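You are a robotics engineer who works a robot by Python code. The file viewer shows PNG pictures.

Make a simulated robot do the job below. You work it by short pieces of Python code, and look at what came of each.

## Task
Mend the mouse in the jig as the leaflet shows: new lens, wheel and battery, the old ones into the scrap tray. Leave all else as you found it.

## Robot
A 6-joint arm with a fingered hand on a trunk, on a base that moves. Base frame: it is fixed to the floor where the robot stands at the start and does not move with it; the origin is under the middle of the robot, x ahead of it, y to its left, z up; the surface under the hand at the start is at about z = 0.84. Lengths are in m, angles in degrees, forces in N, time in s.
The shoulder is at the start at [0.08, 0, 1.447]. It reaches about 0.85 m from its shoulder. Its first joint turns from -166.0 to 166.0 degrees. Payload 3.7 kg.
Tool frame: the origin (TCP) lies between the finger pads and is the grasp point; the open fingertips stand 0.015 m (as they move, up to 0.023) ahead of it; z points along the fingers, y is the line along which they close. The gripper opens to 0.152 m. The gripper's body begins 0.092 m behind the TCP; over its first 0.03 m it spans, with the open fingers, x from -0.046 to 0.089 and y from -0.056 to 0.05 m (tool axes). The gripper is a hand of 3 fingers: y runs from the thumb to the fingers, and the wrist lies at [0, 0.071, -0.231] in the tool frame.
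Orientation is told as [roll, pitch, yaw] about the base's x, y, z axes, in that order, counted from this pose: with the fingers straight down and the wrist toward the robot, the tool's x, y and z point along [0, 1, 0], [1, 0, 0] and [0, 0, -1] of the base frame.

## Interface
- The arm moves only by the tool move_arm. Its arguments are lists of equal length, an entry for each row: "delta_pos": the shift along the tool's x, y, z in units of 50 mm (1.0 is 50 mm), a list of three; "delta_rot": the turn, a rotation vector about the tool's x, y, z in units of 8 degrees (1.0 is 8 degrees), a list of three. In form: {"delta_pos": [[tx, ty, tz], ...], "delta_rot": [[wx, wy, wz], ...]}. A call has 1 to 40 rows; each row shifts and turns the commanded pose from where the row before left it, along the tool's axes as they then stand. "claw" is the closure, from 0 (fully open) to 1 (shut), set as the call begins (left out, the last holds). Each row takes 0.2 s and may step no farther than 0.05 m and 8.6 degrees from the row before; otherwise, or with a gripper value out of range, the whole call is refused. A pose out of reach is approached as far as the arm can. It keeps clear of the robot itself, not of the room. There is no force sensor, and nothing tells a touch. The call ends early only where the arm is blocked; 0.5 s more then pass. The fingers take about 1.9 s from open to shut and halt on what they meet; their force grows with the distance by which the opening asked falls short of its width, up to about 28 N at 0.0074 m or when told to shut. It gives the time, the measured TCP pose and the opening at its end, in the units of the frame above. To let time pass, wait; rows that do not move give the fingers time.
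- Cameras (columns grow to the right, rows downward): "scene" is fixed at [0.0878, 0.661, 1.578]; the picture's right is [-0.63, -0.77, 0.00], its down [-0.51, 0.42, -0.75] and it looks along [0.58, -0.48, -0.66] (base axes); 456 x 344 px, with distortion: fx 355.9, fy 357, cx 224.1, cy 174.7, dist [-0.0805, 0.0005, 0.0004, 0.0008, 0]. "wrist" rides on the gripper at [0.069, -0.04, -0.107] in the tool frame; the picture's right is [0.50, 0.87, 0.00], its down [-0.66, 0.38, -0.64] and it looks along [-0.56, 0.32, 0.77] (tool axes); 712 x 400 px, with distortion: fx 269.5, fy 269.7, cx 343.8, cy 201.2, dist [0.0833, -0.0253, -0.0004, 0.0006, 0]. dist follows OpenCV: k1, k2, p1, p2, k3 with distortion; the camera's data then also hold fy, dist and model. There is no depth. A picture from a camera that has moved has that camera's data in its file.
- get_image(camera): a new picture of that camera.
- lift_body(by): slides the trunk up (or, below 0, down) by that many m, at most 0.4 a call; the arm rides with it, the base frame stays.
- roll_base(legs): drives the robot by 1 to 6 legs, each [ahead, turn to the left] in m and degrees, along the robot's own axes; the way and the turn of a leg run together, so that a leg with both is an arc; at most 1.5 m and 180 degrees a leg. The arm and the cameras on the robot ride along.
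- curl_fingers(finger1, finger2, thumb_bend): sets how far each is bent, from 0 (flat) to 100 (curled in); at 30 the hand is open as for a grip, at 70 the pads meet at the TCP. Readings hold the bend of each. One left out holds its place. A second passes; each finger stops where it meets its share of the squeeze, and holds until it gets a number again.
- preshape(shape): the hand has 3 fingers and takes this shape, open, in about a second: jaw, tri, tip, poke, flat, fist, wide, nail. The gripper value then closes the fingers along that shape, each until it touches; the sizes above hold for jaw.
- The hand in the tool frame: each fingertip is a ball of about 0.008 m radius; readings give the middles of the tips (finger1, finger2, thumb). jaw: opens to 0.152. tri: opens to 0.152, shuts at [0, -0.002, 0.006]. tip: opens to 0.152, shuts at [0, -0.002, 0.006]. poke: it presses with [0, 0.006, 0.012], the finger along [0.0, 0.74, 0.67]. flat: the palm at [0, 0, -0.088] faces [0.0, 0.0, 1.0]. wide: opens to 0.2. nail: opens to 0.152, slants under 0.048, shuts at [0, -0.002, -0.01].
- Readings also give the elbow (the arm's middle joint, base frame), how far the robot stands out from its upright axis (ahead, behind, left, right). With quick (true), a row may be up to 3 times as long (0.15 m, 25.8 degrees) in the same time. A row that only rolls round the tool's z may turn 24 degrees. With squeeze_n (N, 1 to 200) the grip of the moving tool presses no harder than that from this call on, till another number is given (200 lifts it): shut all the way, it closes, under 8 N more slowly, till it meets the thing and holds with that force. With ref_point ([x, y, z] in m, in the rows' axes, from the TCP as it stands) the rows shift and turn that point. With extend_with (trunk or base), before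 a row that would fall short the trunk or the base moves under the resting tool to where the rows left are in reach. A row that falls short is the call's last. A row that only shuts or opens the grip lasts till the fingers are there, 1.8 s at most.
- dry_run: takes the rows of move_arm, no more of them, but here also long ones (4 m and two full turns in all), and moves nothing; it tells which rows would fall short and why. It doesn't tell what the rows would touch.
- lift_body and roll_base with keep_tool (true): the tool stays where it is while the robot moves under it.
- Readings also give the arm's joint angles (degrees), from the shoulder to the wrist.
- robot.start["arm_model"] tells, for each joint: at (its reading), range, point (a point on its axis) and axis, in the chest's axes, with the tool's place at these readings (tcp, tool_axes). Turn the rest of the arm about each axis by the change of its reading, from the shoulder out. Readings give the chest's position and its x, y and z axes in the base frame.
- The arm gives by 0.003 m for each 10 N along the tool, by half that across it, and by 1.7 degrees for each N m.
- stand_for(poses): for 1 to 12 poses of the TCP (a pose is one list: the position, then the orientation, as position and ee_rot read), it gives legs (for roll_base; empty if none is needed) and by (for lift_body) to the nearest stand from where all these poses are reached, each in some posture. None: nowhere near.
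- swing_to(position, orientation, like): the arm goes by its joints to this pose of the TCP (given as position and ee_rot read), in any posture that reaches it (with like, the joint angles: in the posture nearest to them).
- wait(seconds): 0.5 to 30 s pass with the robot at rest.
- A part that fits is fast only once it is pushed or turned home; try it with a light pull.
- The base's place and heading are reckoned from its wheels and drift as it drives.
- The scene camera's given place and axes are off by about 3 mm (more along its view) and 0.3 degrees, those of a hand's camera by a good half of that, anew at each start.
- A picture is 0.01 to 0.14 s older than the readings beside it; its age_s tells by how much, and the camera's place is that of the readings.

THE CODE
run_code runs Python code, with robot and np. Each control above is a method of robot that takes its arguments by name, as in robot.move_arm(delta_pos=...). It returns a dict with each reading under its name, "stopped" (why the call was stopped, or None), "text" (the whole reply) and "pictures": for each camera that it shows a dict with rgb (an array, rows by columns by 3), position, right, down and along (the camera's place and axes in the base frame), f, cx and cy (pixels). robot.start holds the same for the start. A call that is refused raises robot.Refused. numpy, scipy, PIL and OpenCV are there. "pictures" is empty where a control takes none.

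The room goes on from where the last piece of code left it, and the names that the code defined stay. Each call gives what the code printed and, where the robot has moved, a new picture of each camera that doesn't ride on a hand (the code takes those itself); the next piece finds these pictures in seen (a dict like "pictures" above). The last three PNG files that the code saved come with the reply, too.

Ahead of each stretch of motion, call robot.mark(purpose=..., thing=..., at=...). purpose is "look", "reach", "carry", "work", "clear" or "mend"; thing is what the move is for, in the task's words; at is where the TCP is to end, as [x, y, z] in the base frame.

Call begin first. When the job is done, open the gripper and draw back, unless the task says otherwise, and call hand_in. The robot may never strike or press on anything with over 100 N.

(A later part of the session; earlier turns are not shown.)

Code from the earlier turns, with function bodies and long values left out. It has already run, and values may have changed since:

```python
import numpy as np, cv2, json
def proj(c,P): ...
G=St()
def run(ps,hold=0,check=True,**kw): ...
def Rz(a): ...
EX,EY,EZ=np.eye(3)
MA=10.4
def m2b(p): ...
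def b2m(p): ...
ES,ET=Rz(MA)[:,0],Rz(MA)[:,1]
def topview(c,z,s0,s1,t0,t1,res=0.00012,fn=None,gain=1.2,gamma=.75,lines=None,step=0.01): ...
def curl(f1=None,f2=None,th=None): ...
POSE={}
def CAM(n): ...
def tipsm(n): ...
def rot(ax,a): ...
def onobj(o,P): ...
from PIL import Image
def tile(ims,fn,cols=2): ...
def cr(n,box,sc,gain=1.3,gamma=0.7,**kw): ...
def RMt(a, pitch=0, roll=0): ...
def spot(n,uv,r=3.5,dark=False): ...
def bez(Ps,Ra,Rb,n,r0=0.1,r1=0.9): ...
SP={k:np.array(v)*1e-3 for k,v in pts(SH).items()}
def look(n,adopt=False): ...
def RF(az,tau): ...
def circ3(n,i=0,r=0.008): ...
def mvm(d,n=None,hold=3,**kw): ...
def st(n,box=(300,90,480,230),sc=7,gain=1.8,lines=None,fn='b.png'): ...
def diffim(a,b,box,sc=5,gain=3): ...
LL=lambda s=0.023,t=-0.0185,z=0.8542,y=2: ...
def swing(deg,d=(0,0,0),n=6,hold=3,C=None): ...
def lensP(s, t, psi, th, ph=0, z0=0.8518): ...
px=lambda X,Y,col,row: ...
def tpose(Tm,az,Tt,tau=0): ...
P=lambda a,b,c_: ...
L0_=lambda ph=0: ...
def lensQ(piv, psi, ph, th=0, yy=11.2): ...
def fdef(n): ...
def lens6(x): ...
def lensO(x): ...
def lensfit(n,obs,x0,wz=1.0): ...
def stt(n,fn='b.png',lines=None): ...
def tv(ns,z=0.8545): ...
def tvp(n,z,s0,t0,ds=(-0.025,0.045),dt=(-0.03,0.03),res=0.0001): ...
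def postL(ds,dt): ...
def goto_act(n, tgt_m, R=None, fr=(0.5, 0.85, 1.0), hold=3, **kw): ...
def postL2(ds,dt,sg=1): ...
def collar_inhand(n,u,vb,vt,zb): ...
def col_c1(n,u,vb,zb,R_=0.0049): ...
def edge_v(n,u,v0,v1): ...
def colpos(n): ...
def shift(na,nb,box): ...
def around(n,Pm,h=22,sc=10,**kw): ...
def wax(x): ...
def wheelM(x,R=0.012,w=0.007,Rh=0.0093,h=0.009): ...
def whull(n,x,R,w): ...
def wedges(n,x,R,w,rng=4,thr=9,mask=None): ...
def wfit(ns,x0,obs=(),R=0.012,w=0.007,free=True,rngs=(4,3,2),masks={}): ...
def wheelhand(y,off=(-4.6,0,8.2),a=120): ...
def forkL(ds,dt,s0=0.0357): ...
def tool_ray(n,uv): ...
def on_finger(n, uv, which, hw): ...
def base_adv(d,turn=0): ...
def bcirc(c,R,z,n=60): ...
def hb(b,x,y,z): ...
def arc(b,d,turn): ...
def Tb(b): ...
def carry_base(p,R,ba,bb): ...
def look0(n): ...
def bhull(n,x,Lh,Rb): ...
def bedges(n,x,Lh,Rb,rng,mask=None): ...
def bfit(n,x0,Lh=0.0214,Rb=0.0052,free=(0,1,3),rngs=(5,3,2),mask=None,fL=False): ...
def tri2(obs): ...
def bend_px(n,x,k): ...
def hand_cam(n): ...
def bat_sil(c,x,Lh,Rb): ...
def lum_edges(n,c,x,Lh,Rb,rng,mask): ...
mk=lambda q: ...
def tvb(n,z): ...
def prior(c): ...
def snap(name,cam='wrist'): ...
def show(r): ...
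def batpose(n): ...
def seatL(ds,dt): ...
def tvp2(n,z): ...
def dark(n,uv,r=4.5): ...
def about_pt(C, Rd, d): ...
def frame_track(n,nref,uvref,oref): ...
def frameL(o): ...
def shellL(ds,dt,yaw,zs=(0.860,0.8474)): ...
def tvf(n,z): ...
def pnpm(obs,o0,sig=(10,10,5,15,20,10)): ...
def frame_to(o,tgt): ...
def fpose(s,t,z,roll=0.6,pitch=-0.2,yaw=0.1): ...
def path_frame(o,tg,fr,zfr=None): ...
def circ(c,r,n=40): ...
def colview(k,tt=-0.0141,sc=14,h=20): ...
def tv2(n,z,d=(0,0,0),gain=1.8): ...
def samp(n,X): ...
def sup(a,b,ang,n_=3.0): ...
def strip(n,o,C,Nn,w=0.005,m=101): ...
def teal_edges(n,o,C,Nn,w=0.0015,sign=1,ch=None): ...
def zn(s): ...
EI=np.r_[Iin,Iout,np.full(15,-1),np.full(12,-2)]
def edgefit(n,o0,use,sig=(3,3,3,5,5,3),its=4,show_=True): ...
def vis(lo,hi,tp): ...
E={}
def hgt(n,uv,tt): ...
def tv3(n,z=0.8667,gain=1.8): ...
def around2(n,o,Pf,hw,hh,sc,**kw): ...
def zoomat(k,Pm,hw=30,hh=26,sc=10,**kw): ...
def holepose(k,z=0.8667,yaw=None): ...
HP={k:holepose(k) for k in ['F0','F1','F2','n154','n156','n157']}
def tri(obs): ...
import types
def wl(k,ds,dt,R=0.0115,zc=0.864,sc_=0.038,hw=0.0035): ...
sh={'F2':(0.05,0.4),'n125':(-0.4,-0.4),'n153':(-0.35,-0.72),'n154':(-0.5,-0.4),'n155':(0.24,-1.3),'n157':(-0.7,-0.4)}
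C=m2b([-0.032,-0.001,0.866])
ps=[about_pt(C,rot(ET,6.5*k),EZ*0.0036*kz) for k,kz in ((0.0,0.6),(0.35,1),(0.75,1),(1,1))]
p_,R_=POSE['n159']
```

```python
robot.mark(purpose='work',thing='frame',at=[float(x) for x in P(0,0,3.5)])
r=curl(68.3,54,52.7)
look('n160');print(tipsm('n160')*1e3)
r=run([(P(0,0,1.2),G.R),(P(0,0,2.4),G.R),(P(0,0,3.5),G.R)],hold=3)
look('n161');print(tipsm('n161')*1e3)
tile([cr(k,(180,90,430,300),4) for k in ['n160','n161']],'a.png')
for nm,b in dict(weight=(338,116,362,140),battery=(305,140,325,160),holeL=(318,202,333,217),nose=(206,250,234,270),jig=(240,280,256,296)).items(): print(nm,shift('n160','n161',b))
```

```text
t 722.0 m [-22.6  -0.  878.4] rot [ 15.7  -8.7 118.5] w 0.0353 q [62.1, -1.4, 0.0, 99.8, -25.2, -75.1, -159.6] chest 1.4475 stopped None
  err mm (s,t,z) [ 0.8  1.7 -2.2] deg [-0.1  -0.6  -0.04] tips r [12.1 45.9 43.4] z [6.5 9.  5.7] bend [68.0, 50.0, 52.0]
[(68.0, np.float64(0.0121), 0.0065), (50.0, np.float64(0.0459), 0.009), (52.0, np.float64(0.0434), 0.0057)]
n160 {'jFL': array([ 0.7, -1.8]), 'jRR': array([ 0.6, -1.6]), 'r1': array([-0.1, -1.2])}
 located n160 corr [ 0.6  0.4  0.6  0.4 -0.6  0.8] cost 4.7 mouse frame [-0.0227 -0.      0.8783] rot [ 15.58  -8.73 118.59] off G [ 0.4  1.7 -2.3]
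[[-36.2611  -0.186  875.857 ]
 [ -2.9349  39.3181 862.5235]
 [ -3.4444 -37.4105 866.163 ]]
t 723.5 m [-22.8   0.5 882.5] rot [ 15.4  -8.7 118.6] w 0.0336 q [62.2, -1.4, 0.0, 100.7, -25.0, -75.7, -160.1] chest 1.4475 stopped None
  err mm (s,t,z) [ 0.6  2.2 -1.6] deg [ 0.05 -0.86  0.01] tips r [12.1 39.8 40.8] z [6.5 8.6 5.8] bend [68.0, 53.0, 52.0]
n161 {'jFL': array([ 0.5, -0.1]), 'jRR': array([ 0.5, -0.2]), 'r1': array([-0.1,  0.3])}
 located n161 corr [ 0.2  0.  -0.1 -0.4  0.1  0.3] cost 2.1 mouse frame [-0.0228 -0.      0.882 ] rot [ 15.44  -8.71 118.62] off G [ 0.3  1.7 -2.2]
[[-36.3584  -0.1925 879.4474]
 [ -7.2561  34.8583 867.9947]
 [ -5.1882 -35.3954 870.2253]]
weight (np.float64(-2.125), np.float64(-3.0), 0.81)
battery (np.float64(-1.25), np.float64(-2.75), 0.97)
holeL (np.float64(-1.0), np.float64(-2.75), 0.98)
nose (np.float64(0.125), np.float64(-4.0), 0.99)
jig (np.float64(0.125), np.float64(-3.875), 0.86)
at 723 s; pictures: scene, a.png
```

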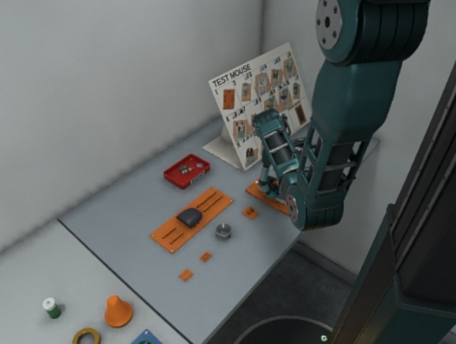

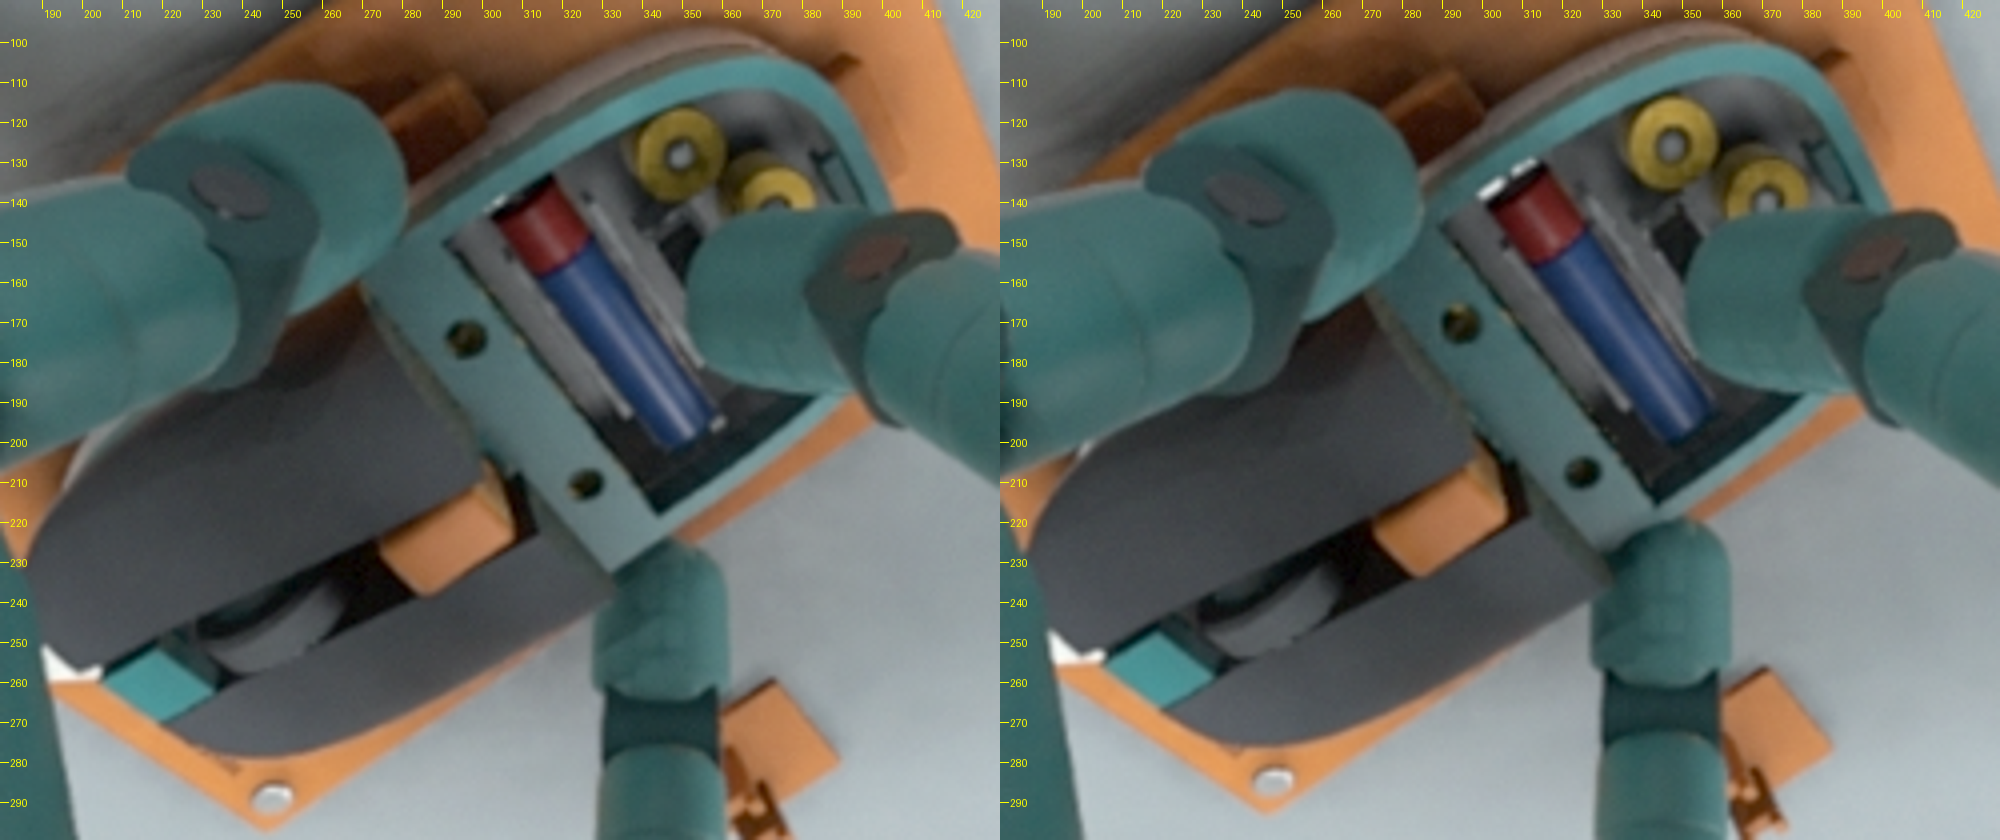

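```python
r=run([(P(0,0,1.2),G.R),(P(0,0,2.5),G.R)],hold=3)
look('n162');print(tipsm('n162')*1e3)
tile([cr(k,(180,90,430,300),4) for k in ['n161','n162']],'a.png')
for nm,b in dict(weight=(336,114,360,138),battery=(303,138,323,158),holeL=(317,200,332,215),holeR=(288,163,302,178),nose=(206,246,234,266),jig=(240,277,256,293),tab=(380,100,398,118)).items(): print(nm,np.round(shift('n161','n162',b),2))
```

```text
t 724.9 m [-23.6   0.2 885.4] rot [ 15.5  -8.7 118.5] w 0.0355 q [62.4, -1.4, 0.0, 101.1, -25.0, -76.1, -160.4] chest 1.4475 stopped None
  err mm (s,t,z) [-0.1  1.8 -1.2] deg [-0.   -0.78 -0.08] tips r [12.1 38.9 42.9] z [6.5 6.3 6.1] bend [68.0, 54.0, 52.0]
n162 {'jFL': array([ 1. , -0.3]), 'jRR': array([ 2. , -1.1]), 'r1': array([0.4, 0.3])}
 located n162 corr [ 0.8  0.2 -0.5 -0.4 -0.1  1. ] cost 4.5 mouse frame [-0.0242 -0.0008  0.8842] rot [ 15.47  -8.67 118.57] off G [-0.9  0.8 -2.4]
[[-37.695   -0.912  881.7333]
 [ -7.4229  32.881  872.2931]
 [ -5.8143 -38.0666 871.9859]]
weight [-2.   2.5  0.8]
battery [-1.62  1.62  0.96]
holeL [-2.62 -0.38  0.95]
holeR [-1.38  0.88  0.92]
nose [ 0.12 -1.12  0.99]
jig [-0.75 -0.88  0.96]
tab [-4.25  2.38  0.96]
at 725 s; pictures: scene, a.png
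```

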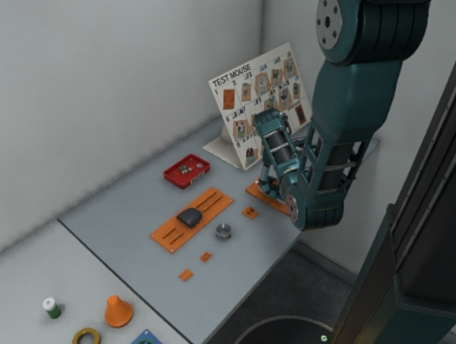

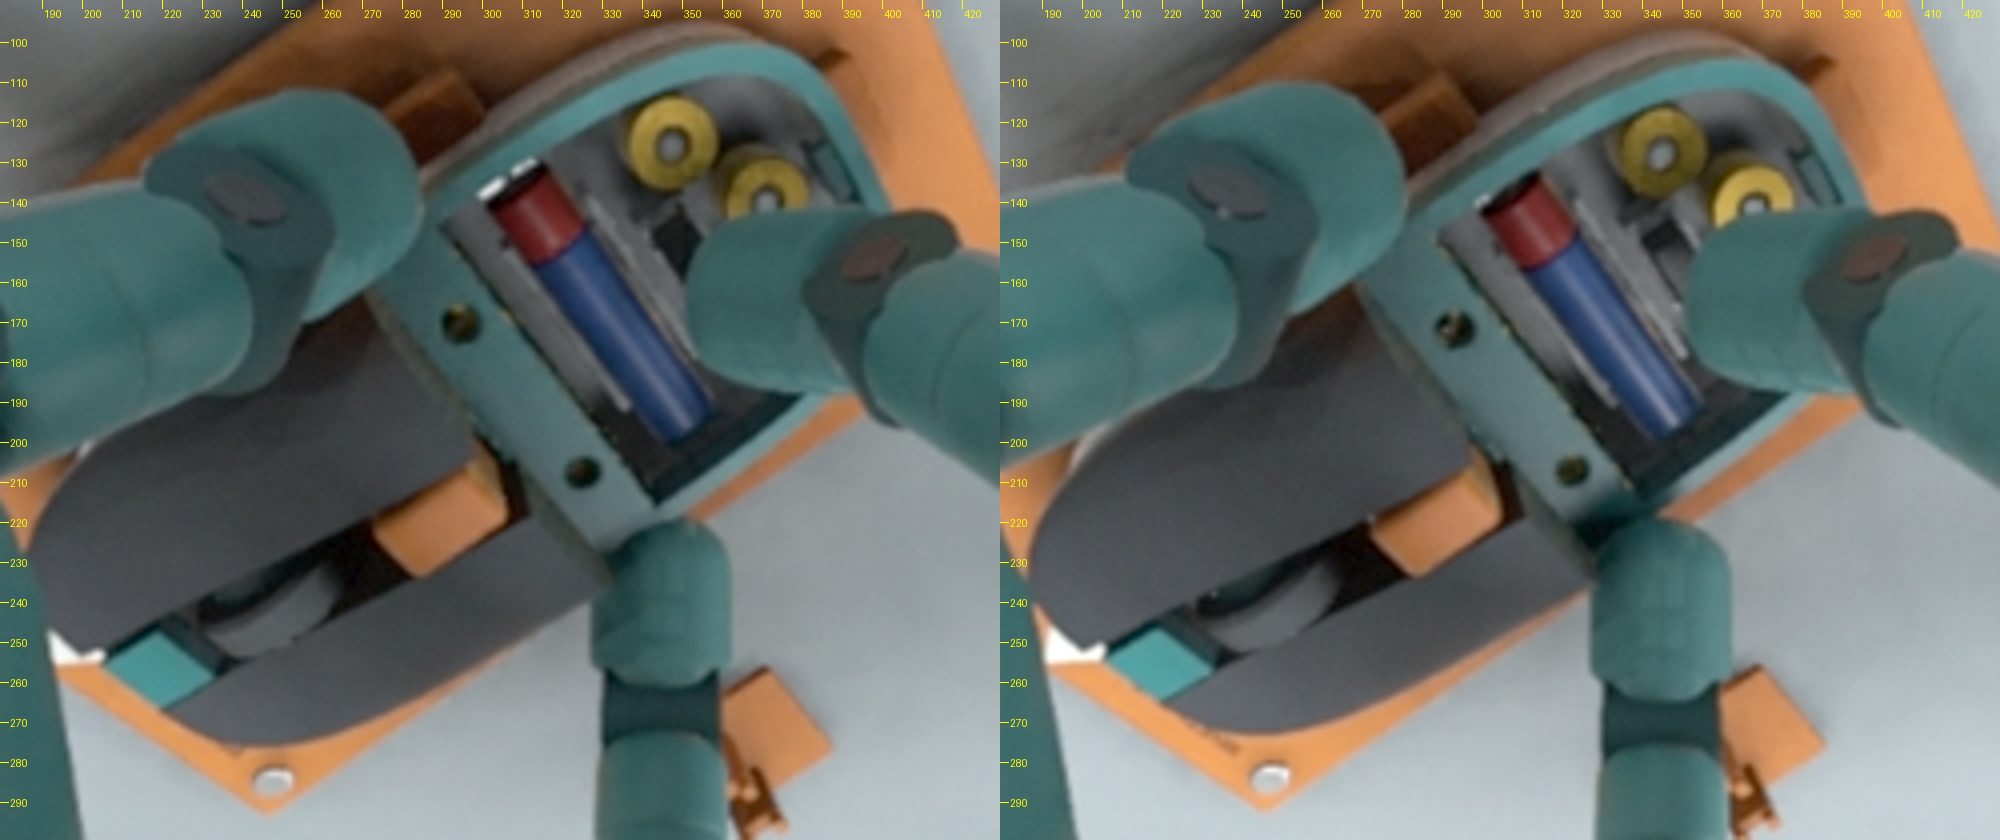

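```python
use=vis(200,290,(1,1))&~((EI>430)&(EI<460))
for k in ['n159','n160','n161','n162']:
    o=edgefit(k,E['n153'],use,its=6);E[k]=o
    # where the shell's pin and battery plate appear, relative to where they would if the shell rode with the frame
    Xr=np.array([SP['w0'],[-0.021,-0.02335,0.8587]])-[0,0,0.8667]
    u=proj(CAM(k),onobj(o,Xr));print('   pin w0 off (px) if riding',(spot(k,u[0],3)-u[0]).round(1),' if resting',(spot(k,u[0],3)-proj(CAM(k),[m2b(SP['w0']+[-0.0005,-0.0007,0])])[0]).round(1))
tile([cr(k,(280,88,410,160),7,gain=1.8) for k in ['n159','n160','n161','n162']],'a.png')
```

```text
n159 edge fit [ -0.37  -0.3  866.71] [ 0.25 -0.15 -0.01] med 0.2 sd [0.07 0.06 0.12 0.17 0.22 0.13]
   pin w0 off (px) if riding [ 0.  -0.6]  if resting [0.1 0.2]
n160 edge fit [ -0.51  -0.26 866.62] [ 0.13 -0.17 -0.08] med 0.17 sd [0.05 0.06 0.11 0.17 0.16 0.09]
   pin w0 off (px) if riding [-0.2 -0.6]  if resting [0.2 0.1]
n161 edge fit [ -0.83  -0.91 867.66] [ 3.21 -0.48  0.26] med 0.18 sd [0.06 0.06 0.11 0.21 0.2  0.11]
   pin w0 off (px) if riding [-0.3 -0.3]  if resting [ 0.  -0.5]
n162 edge fit [ -0.54  -0.29 866.47] [ 0.08 -0.37 -0.09] med 0.12 sd [0.05 0.06 0.11 0.18 0.17 0.09]
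   pin w0 off (px) if riding [-0.2 -0.1]  if resting [0.  0.4]
at 725 s; pictures: a.png
```

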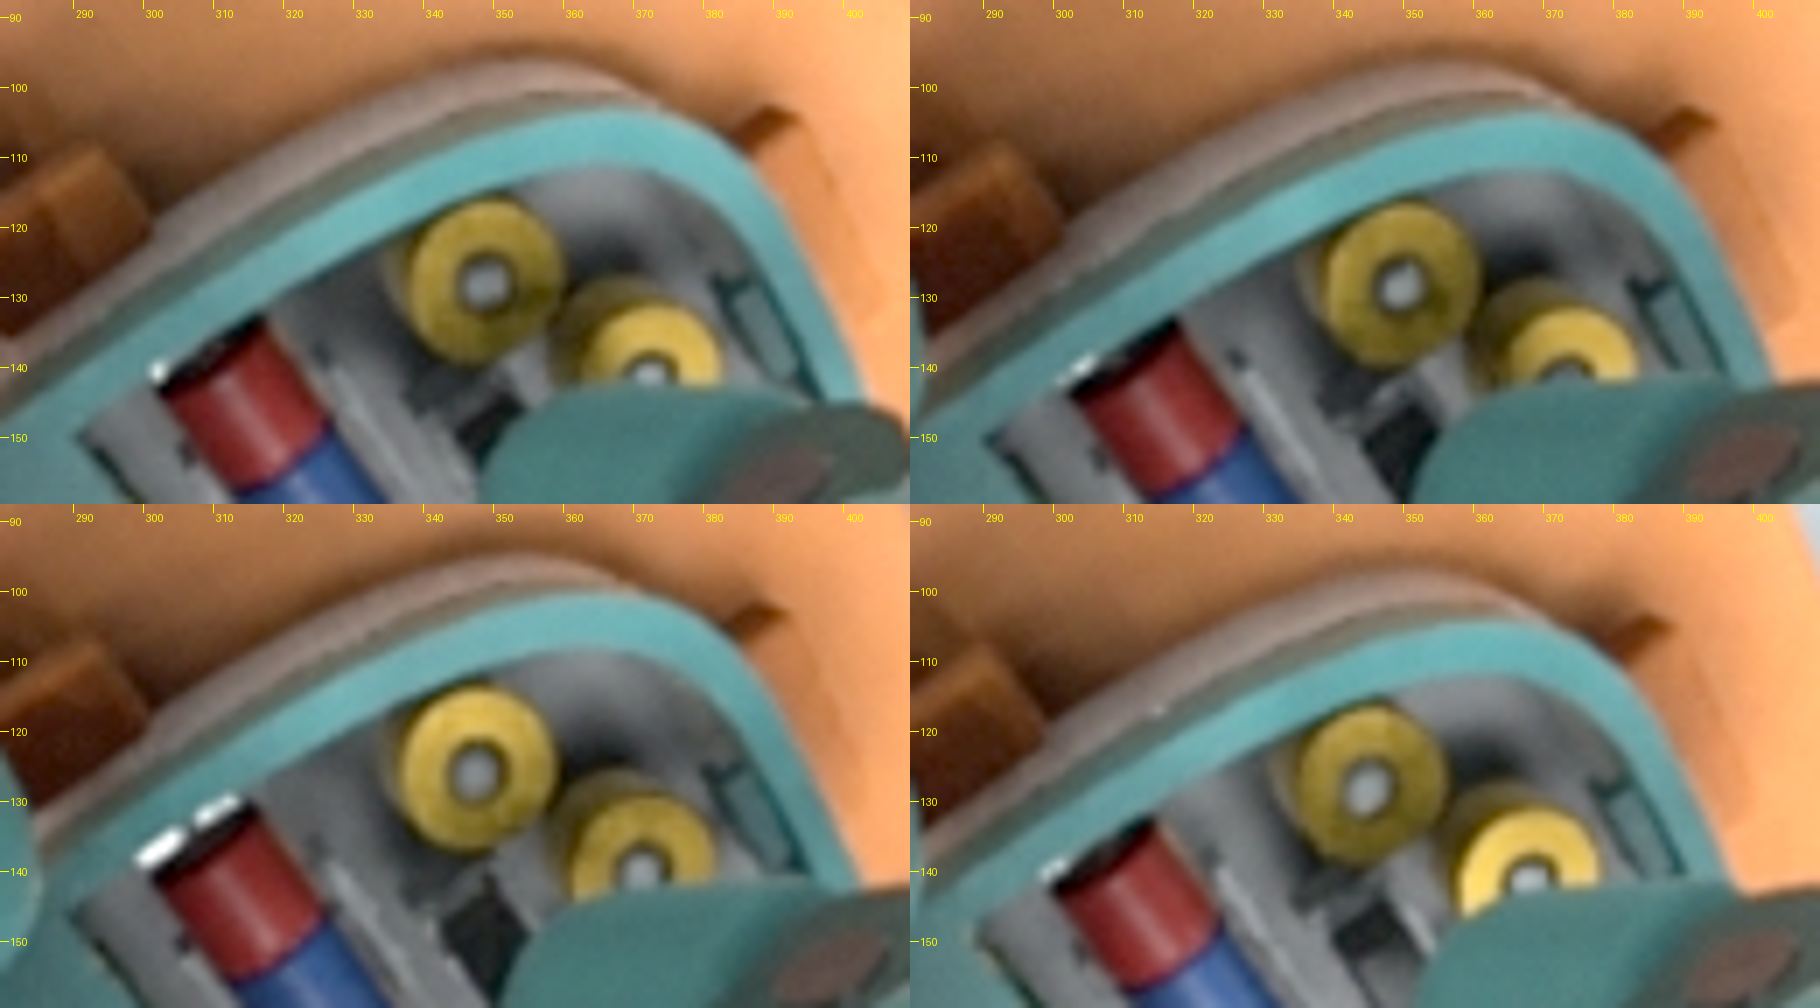

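```python
robot.mark(purpose='work',thing='frame',at=[float(x) for x in P(1,0,-6.8)])
r=curl(67,50.5,50.5)
r=run([(P(0.5,0,-3),G.R),(P(1,0,-5.5),G.R),(P(1,0,-6.8),G.R)],hold=2)
r=curl(67,54,53)
look('n163');print(tipsm('n163')*1e3)
```

```text
t 725.8 m [-23.5   0.1 885.3] rot [ 15.5  -8.7 118.5] w 0.0393 q [62.4, -1.4, 0.0, 101.1, -25.0, -76.1, -160.4] chest 1.4475 stopped None
  err mm (s,t,z) [-0.1  1.7 -1.3] deg [-0.   -0.78 -0.08] tips r [13.2 46.6 46.2] z [6.5 5.9 6.5] bend [67.0, 50.0, 50.0]
[(67.0, np.float64(0.0132), 0.0065), (50.0, np.float64(0.0466), 0.0059), (50.0, np.float64(0.0462), 0.0065)]
t 726.9 m [-21.2  -1.1 878.2] rot [ 15.5  -8.7 118.5] w 0.0393 q [62.2, -1.3, 0.0, 99.8, -25.2, -75.1, -159.7] chest 1.4475 stopped None
  err mm (s,t,z) [ 1.3  0.6 -1.6] deg [-0.   -0.78 -0.08] tips r [13.2 46.6 46.2] z [6.5 5.9 6.5] bend [67.0, 50.0, 50.0]
t 728.1 m [-20.6  -0.8 878.6] rot [ 15.3  -8.7 118.6] w 0.0348 q [62.2, -1.3, 0.0, 99.9, -25.0, -75.2, -159.8] chest 1.4475 stopped None
  err mm (s,t,z) [ 1.8  0.9 -1.2] deg [ 0.09 -0.95 -0.01] tips r [13.2 40.3 41.6] z [6.5 6.7 7.2] bend [67.0, 53.0, 54.0]
[(67.0, np.float64(0.0132), 0.0065), (53.0, np.float64(0.0403), 0.0067), (54.0, np.float64(0.0416), 0.0072)]
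n163 {'jFL': array([ 0. , -0.5]), 'jRR': array([-0.8, -0.2]), 'r1': array([-0.5, -0.1])}
 located n163 corr [-0.1  0.2  0.3 -0.3  0.1 -0.2] cost 2.1 mouse frame [-0.0221 -0.0002  0.8791] rot [ 15.33  -8.73 118.65] off G [ 0.   1.5 -0.7]
[[-36.7186   0.1627 876.9424]
 [ -4.5627  34.5281 866.5972]
 [ -4.4359 -36.1827 865.9048]]
at 728 s; pictures: scene
```

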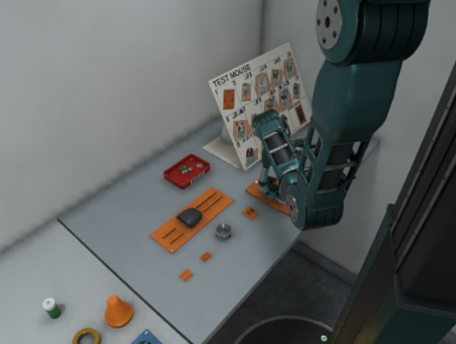

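```python
r=run([(P(0,0,1.2),G.R),(P(0,0,2.4),G.R),(P(0,0,3.5),G.R)],hold=3)
look('n164');print(tipsm('n164')*1e3)
tile([cr(k,(180,90,430,300),4) for k in ['n163','n164']],'a.png')
for k in ['n163','n164']:
    o=edgefit(k,E['n162'],use,its=6);E[k]=o
    Xr=np.array([SP['w0']])-[0,0,0.8667]
    u=proj(CAM(k),onobj(o,Xr));print('   pin w0 off (px) if riding',(spot(k,u[0],3)-u[0]).round(1),' if resting',(spot(k,u[0],3)-proj(CAM(k),[m2b(SP['w0']+[-0.0005,-0.0007,0])])[0]).round(1))
for nm,b in dict(weight=(336,114,360,138),battery=(303,138,323,158),batL=(338,185,358,203),holeL=(317,200,332,215),holeR=(288,163,302,178),nose=(206,246,234,266),jig=(240,277,256,293),tab=(380,100,398,118)).items(): print(nm,np.round(shift('n163','n164',b),2))
```

```text
t 729.4 m [-22.3  -0.2 881.7] rot [ 15.5  -8.7 118.5] w 0.0344 q [62.1, -1.2, 0.0, 100.4, -25.2, -75.7, -159.9] chest 1.4475 stopped None
  err mm (s,t,z) [ 0.1  1.5 -1.6] deg [-0.   -0.78 -0.08] tips r [13.2 40.3 41.6] z [6.5 6.7 7.2] bend [67.0, 53.0, 53.0]
n164 {'jFL': array([-0.2, -1.1]), 'jRR': array([-0.6, -0.8]), 'r1': array([-0.7, -0.7])}
 located n164 corr [-0.1  0.3  0.5  0.2 -0.2  0.6] cost 2.8 mouse frame [-0.0223 -0.      0.8813] rot [ 15.52  -8.72 118.57] off G [-0.1  1.6 -2.1]
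[[-36.8598   0.3377 879.1548]
 [ -4.7014  34.6575 868.6672]
 [ -4.6388 -36.0544 868.0909]]
n163 edge fit [ -0.78  -0.24 866.35] [ 0.25 -0.26  0.2 ] med 0.14 sd [0.04 0.06 0.1  0.16 0.15 0.09]
   pin w0 off (px) if riding [-0.  -0.4]  if resting [ 0.3 -0.4]
n164 edge fit [ -1.22  -0.22 868.34] [ 0.37 -2.04  0.21] med 0.17 sd [0.05 0.05 0.1  0.17 0.17 0.1 ]
   pin w0 off (px) if riding [-0.4 -0.7]  if resting [ 0.7 -0.5]
weight [-1.38 -1.    0.95]
battery [-0.75 -0.5   0.97]
batL [-0.5  -0.62  0.99]
holeL [ 0.   -0.38  0.99]
holeR [ 0.   -0.5   0.97]
nose [-0.12  1.88  0.98]
jig [-0.25 -2.    0.69]
tab [-1.25 -1.12  0.98]
at 730 s; pictures: scene, a.png
```

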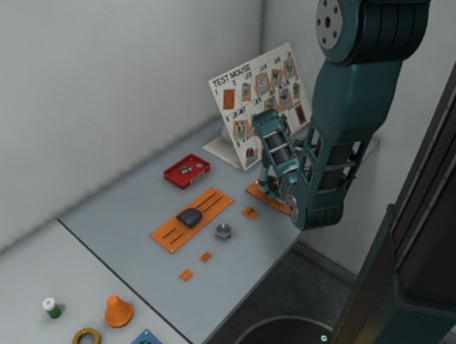

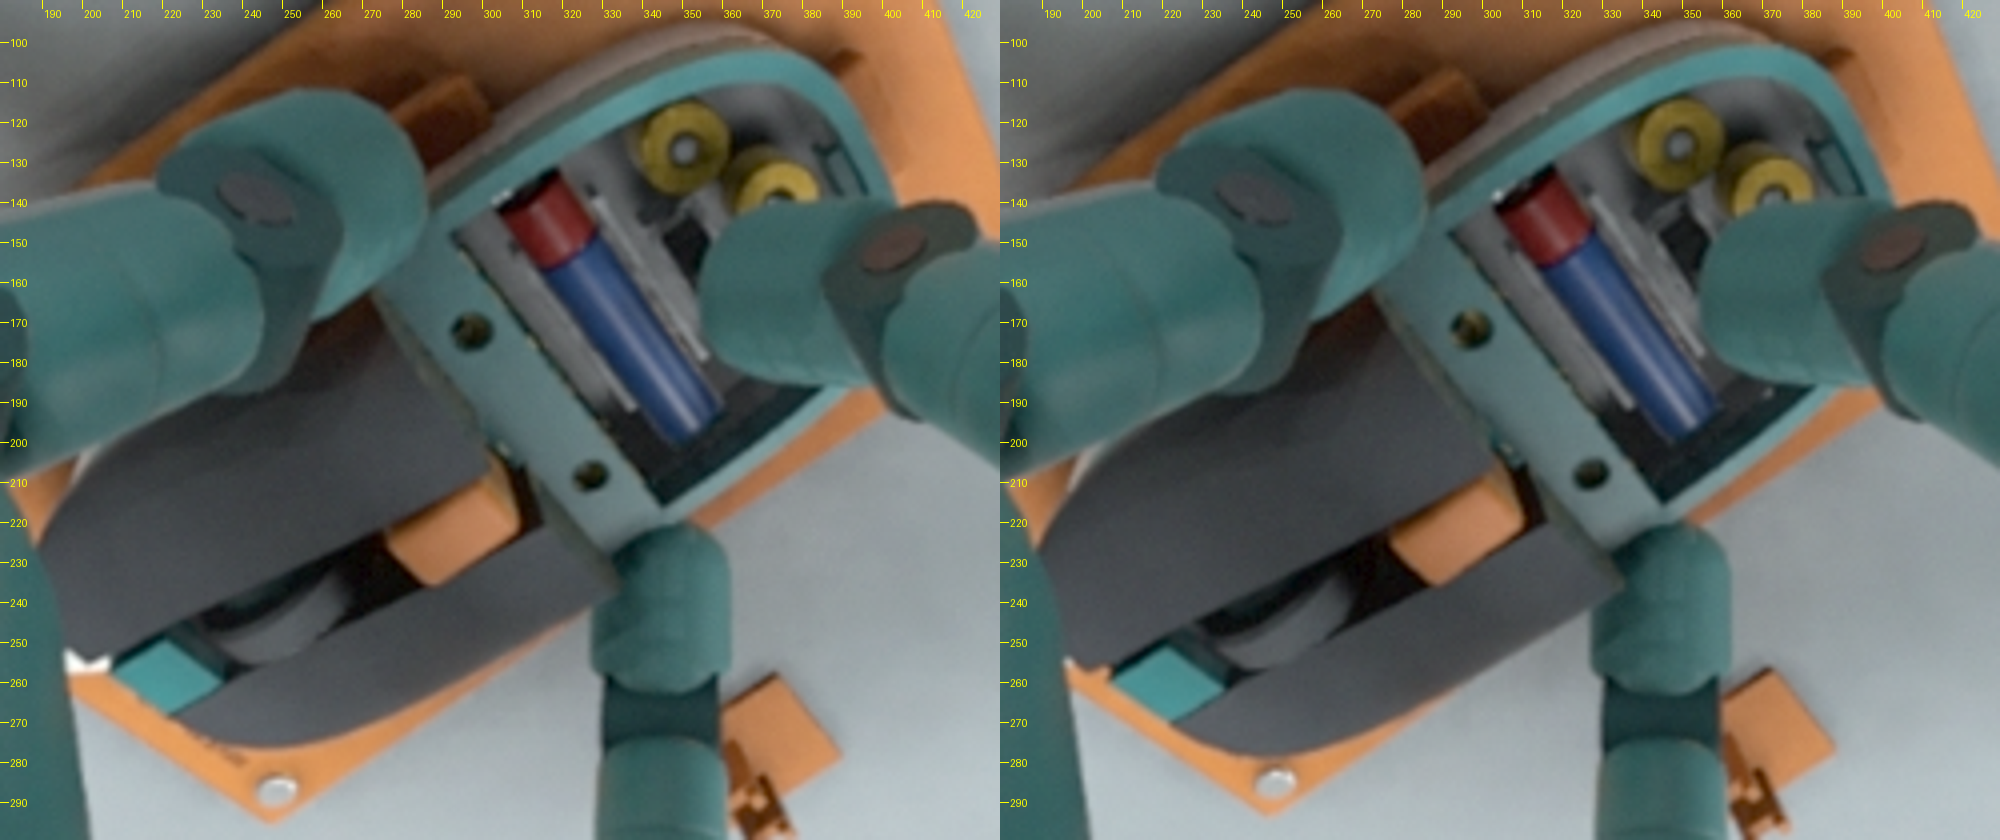

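```python
robot.mark(purpose='clear',thing='frame',at=[float(x) for x in P(0,0,-3.3)])
r=run([(P(0,0,-1.7),G.R),(P(0,0,-3.3),G.R)],hold=2)
r=curl(53.5,50,50)
tips=np.array(r['fingertips'])
Rp=RMt(119.8,15,0)
pT=m2b([0.042,-0.040,0.8725])-Rp@tips[2]
print(b2m(pT),b2m(pT+tips@Rp.T)*1e3)
pc=pT-np.array([0.5,1.2,-1.7])@Rz(MA).T*1e-3
robot.mark(purpose='mend',thing='right button',at=[float(x) for x in pT])
ps=bez([G.p,G.p+EZ*0.012,pc+EZ*0.006-ES*0.012,pc],G.R,Rp,6,0.2,0.9)
print([(b2m(p+tips@R.T)*1e3).round(0).tolist() for p,R in ps])
r=run(ps,hold=3)
look('n165');print(tipsm('n165')*1e3)
Image.fromarray(cr('n165',(220,40,500,260),5,gain=1.6)).save('a.png')
tile([tv3(k) for k in ['n157','n165']],'b.png',cols=2)
```

```text
t 730.7 m [-22.    0.4 879. ] rot [ 15.4  -8.7 118.6] w 0.0344 q [62.1, -1.2, 0.0, 99.7, -25.2, -75.1, -159.5] chest 1.4476 stopped None
  err mm (s,t,z) [ 0.4  2.1 -1. ] deg [ 0.05 -0.86  0.01] tips r [13.2 40.3 41.6] z [6.5 6.7 7.2] bend [67.0, 53.0, 53.0]
t 732.0 m [-21.4  -0.4 878.5] rot [ 15.5  -8.7 118.5] w 0.0537 q [62.1, -1.2, 0.0, 99.6, -25.3, -75.0, -159.5] chest 1.4475 stopped None
  err mm (s,t,z) [ 1.1  1.2 -1.5] deg [-0.   -0.78 -0.08] tips r [31.6 45.5 47. ] z [5.8 6.4 6.1] bend [58.0, 50.0, 50.0]
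[(58.0, np.float64(0.0316), 0.0058), (50.0, np.float64(0.0455), 0.0064), (50.0, np.float64(0.047), 0.0061)]
[0.0208 0.0007 0.8845] [[-11.1315   1.0521 887.0471]
 [ 41.8124  39.6798 872.2397]
 [ 42.     -40.     872.5   ]]
[[[-52.0, -1.0, 890.0], [0.0, 37.0, 872.0], [0.0, -42.0, 872.0]], [[-46.0, -1.0, 892.0], [6.0, 38.0, 875.0], [7.0, -42.0, 875.0]], [[-37.0, -1.0, 894.0], [15.0, 38.0, 877.0], [15.0, -42.0, 877.0]], [[-28.0, -0.0, 893.0], [25.0, 38.0, 877.0], [25.0, -41.0, 878.0]], [[-19.0, -0.0, 891.0], [34.0, 38.0, 876.0], [34.0, -41.0, 877.0]], [[-12.0, -0.0, 889.0], [41.0, 38.0, 874.0], [41.0, -41.0, 874.0]]]
t 733.9 m [ 20.5   0.3 883.6] rot [ 12.8  -7.4 118.9] w 0.0608 q [58.9, 3.1, 0.0, 96.5, -24.9, -75.3, -155.7] chest 1.4475 stopped None
  err mm (s,t,z) [ 0.2  0.8 -2.6] deg [ 0.15 -0.25 -0.05] tips r [40.1 45.5 47. ] z [6.3 6.4 6.1] bend [53.0, 50.0, 50.0]
n165 {'jFL': array([ 0.5, -1.6])}
 located n165 corr [ 0.6  0.4  0.6  0.4 -0.4 -0.1] cost 2.9 mouse frame [0.0209 0.0001 0.8847] rot [ 12.72  -7.42 118.98] off G [ 0.5  0.7 -1.5]
[[-19.4324  -0.4138 888.7498]
 [ 41.9548  39.0957 872.6871]
 [ 42.1221 -40.5846 872.6664]]
at 734 s; pictures: scene, a.png, b.png
```

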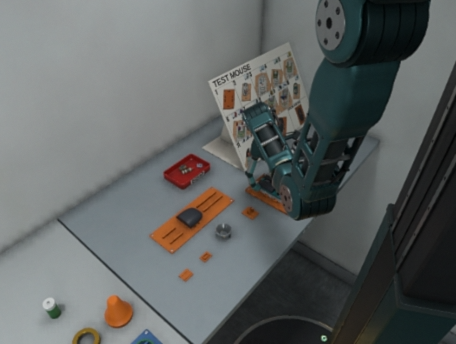

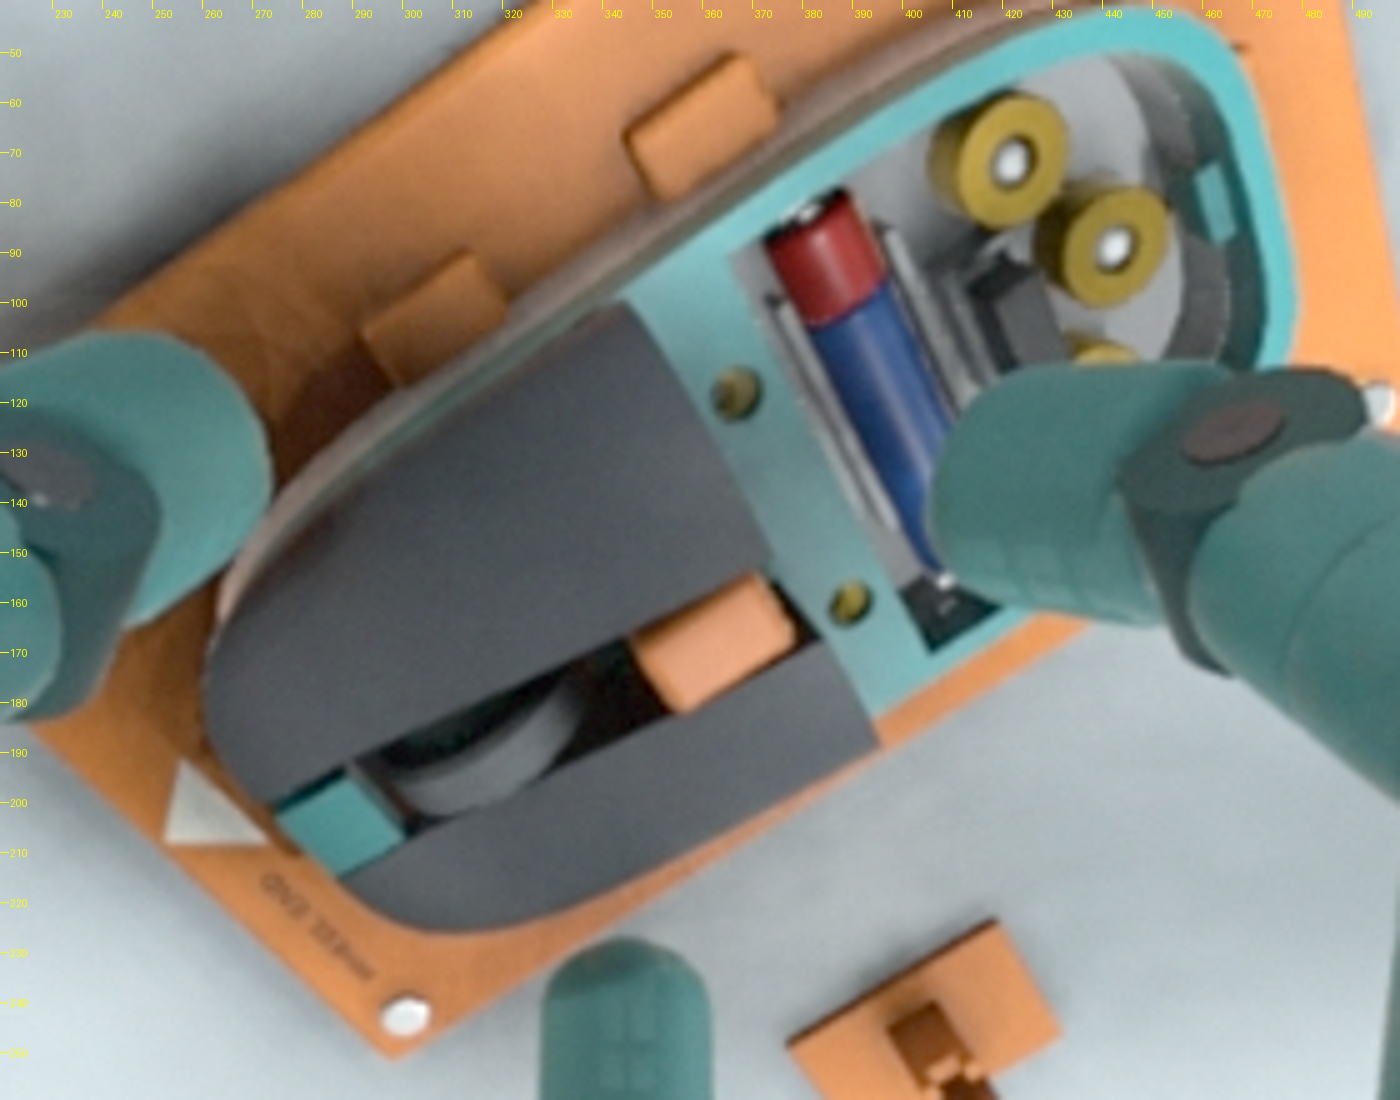

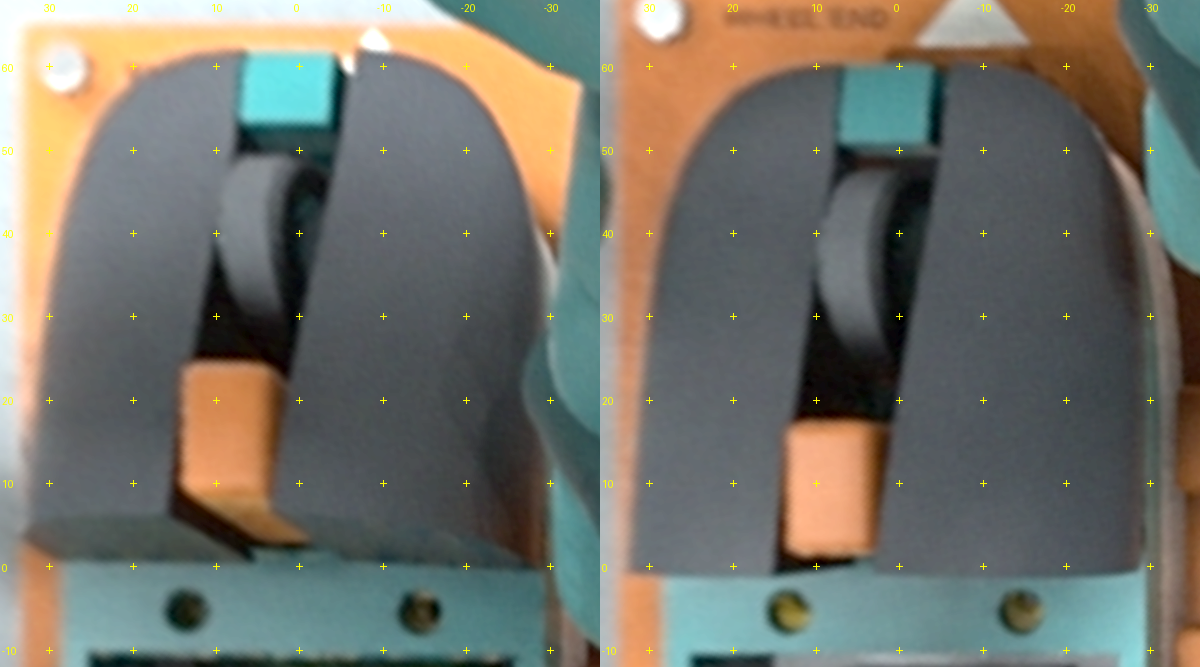

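```python
def tv4(n,z=0.869,gain=1.6): return np.array(topview(CAM(n),z,0.035,0.068,-0.02,0.02,res=0.00007,gain=gain,step=0.005))
tile([tv4(k) for k in ['C0','C4','F0','n157','n165','n154']],'b.png',cols=3)
HP['n165']=holepose('n165')
tile([zoomat(k,[0.003,0,0.88],28,24,12,gain=1.8) for k in ['n165','n159','n162']]+[zoomat(k,[0.056,0,0.869],28,24,12,gain=1.8) for k in ['n165','n157','C4']],'a.png',cols=3)
```

```text
n165 holes [ -5.39 -14.14 866.7 ] [ -5.36  13.57 866.7 ]
at 734 s; pictures: b.png
```

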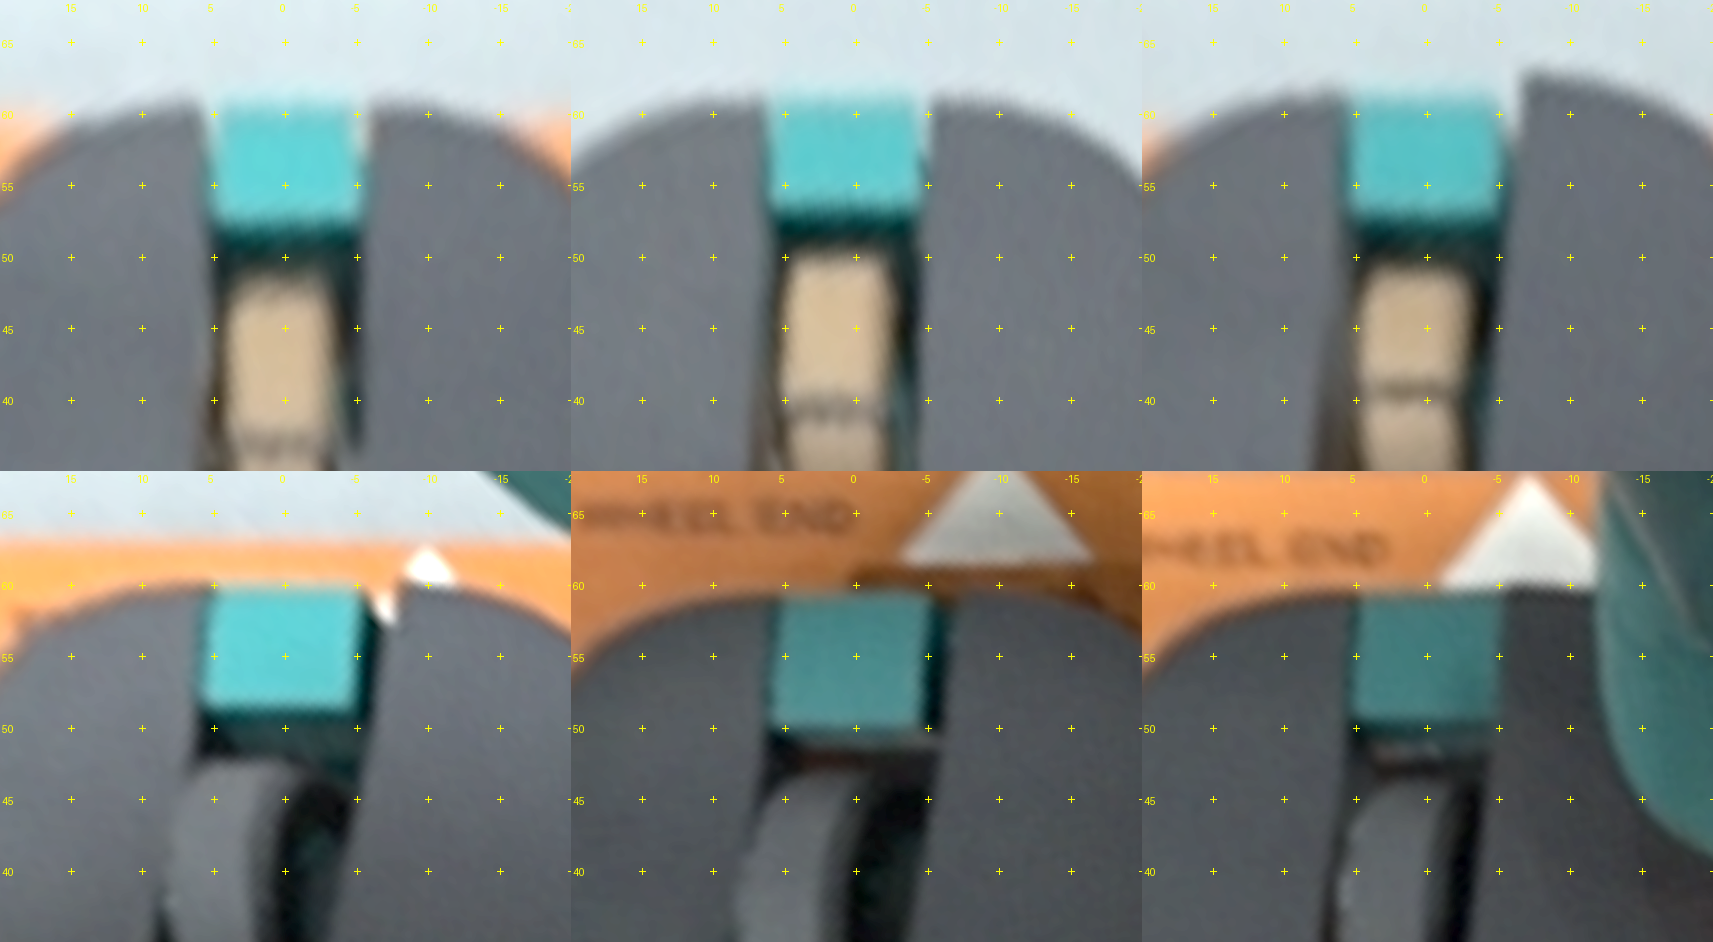

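```python
r=run([(P(0,3,0),G.R),(P(0,5,0),G.R),(P(0,6.5,0),G.R),(P(0,7.7,0),G.R)],hold=3)
look('n166');print(tipsm('n166')*1e3)
HP['n166']=holepose('n166')
tile([tv4('n165'),tv4('n166'),tv3('n165'),tv3('n166')],'b.png',cols=2)
```

```text
t 735.8 m [ 21.6   7.1 885.4] rot [ 12.6  -7.2 118.9] w 0.0596 q [57.7, 2.5, 0.0, 97.2, -25.4, -75.8, -154.6] chest 1.4475 stopped None
  err mm (s,t,z) [ 1.2 -0.1 -0.8] deg [ 0.07 -0.52 -0.08] tips r [40.1 45.5 46.3] z [6.3 6.4 6.7] bend [53.0, 50.0, 51.0]
n166 {'jFL': array([0.4, 0.7]), 'r2': array([0.4, 2.5])}
 located n166 corr [ 0.2 -0.1 -0.8 -1.8  1.4 -0.6] cost 9.9 mouse frame [0.0218 0.0067 0.8845] rot [ 12.79  -7.24 118.91] off G [ 1.6 -0.2 -1.6]
[[-18.5043   6.2626 888.5929]
 [ 42.9364  45.6467 872.4277]
 [ 42.2723 -33.5739 872.2509]]
n166 holes [ -5.21 -13.55 866.7 ] [ -5.35  14.16 866.7 ]
at 736 s; pictures: scene, b.png
```

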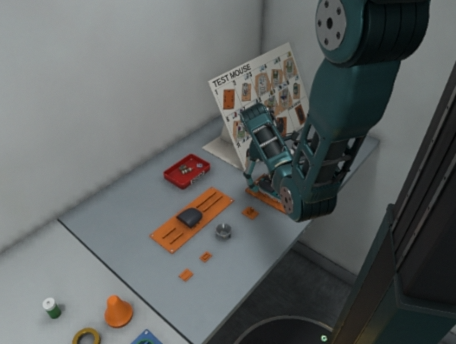

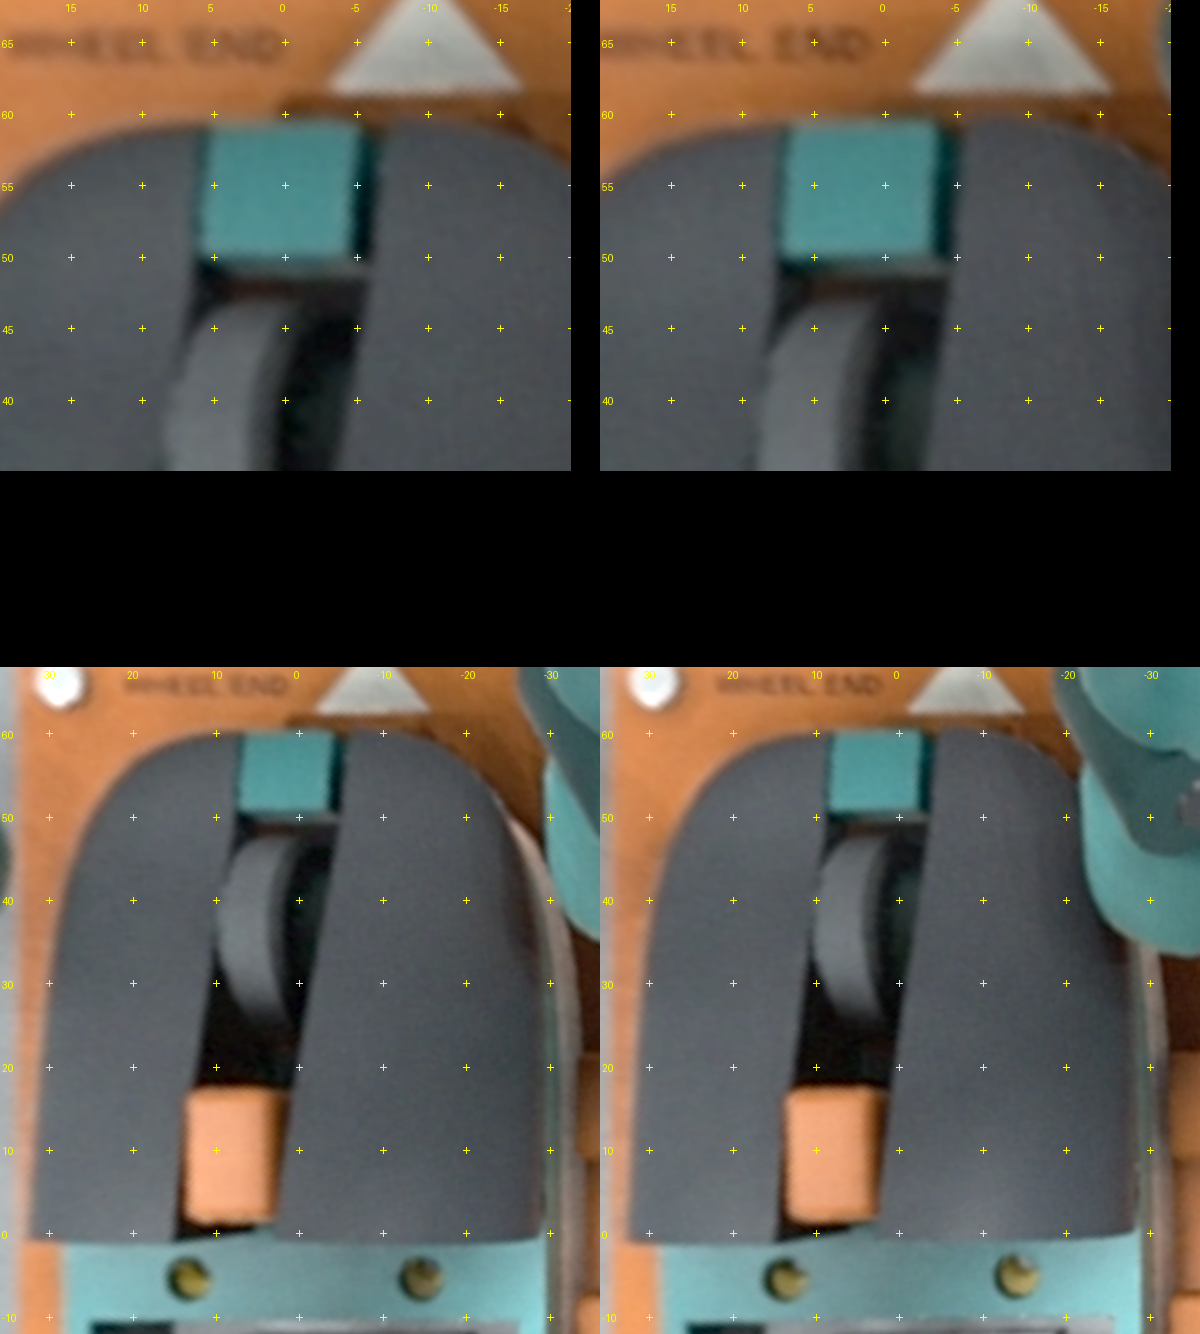

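```python
r=run([(P(0,0.9,0),G.R),(P(0,1.8,0),G.R)],hold=3)
look('n167');print(tipsm('n167')*1e3)
HP['n167']=holepose('n167')
tile([tv4('n166'),tv4('n167')],'a.png',cols=2)
tile([tv3('n166'),tv3('n167')],'b.png',cols=2)
```

```text
t 737.3 m [ 21.8  10.5 883.9] rot [ 12.8  -7.4 118.9] w 0.0618 q [57.3, 2.2, 0.0, 97.4, -25.5, -76.0, -154.3] chest 1.4475 stopped None
  err mm (s,t,z) [ 1.4  1.6 -2.3] deg [ 0.15 -0.25 -0.05] tips r [40.1 45.5 47.9] z [6.3 6.4 3. ] bend [53.0, 50.0, 44.0]
n167 {'jFL': array([-0. , -0.2]), 'jRL': array([-0.6,  0.4]), 'r2': array([-0. ,  1.4])}
 located n167 corr [-0.1 -0.1  0.  -1.4  1.8 -0.1] cost 7.8 mouse frame [0.021  0.0102 0.884 ] rot [ 12.89  -7.42 118.91] off G [ 0.5  1.4 -2.2]
[[-19.3029   9.8116 888.1785]
 [ 42.082   49.2396 871.9085]
 [ 43.481  -31.18   874.8509]]
n167 holes [ -4.94 -13.98 866.7 ] [ -5.58  13.89 866.7 ]
at 737 s; pictures: scene, a.png, b.png
```

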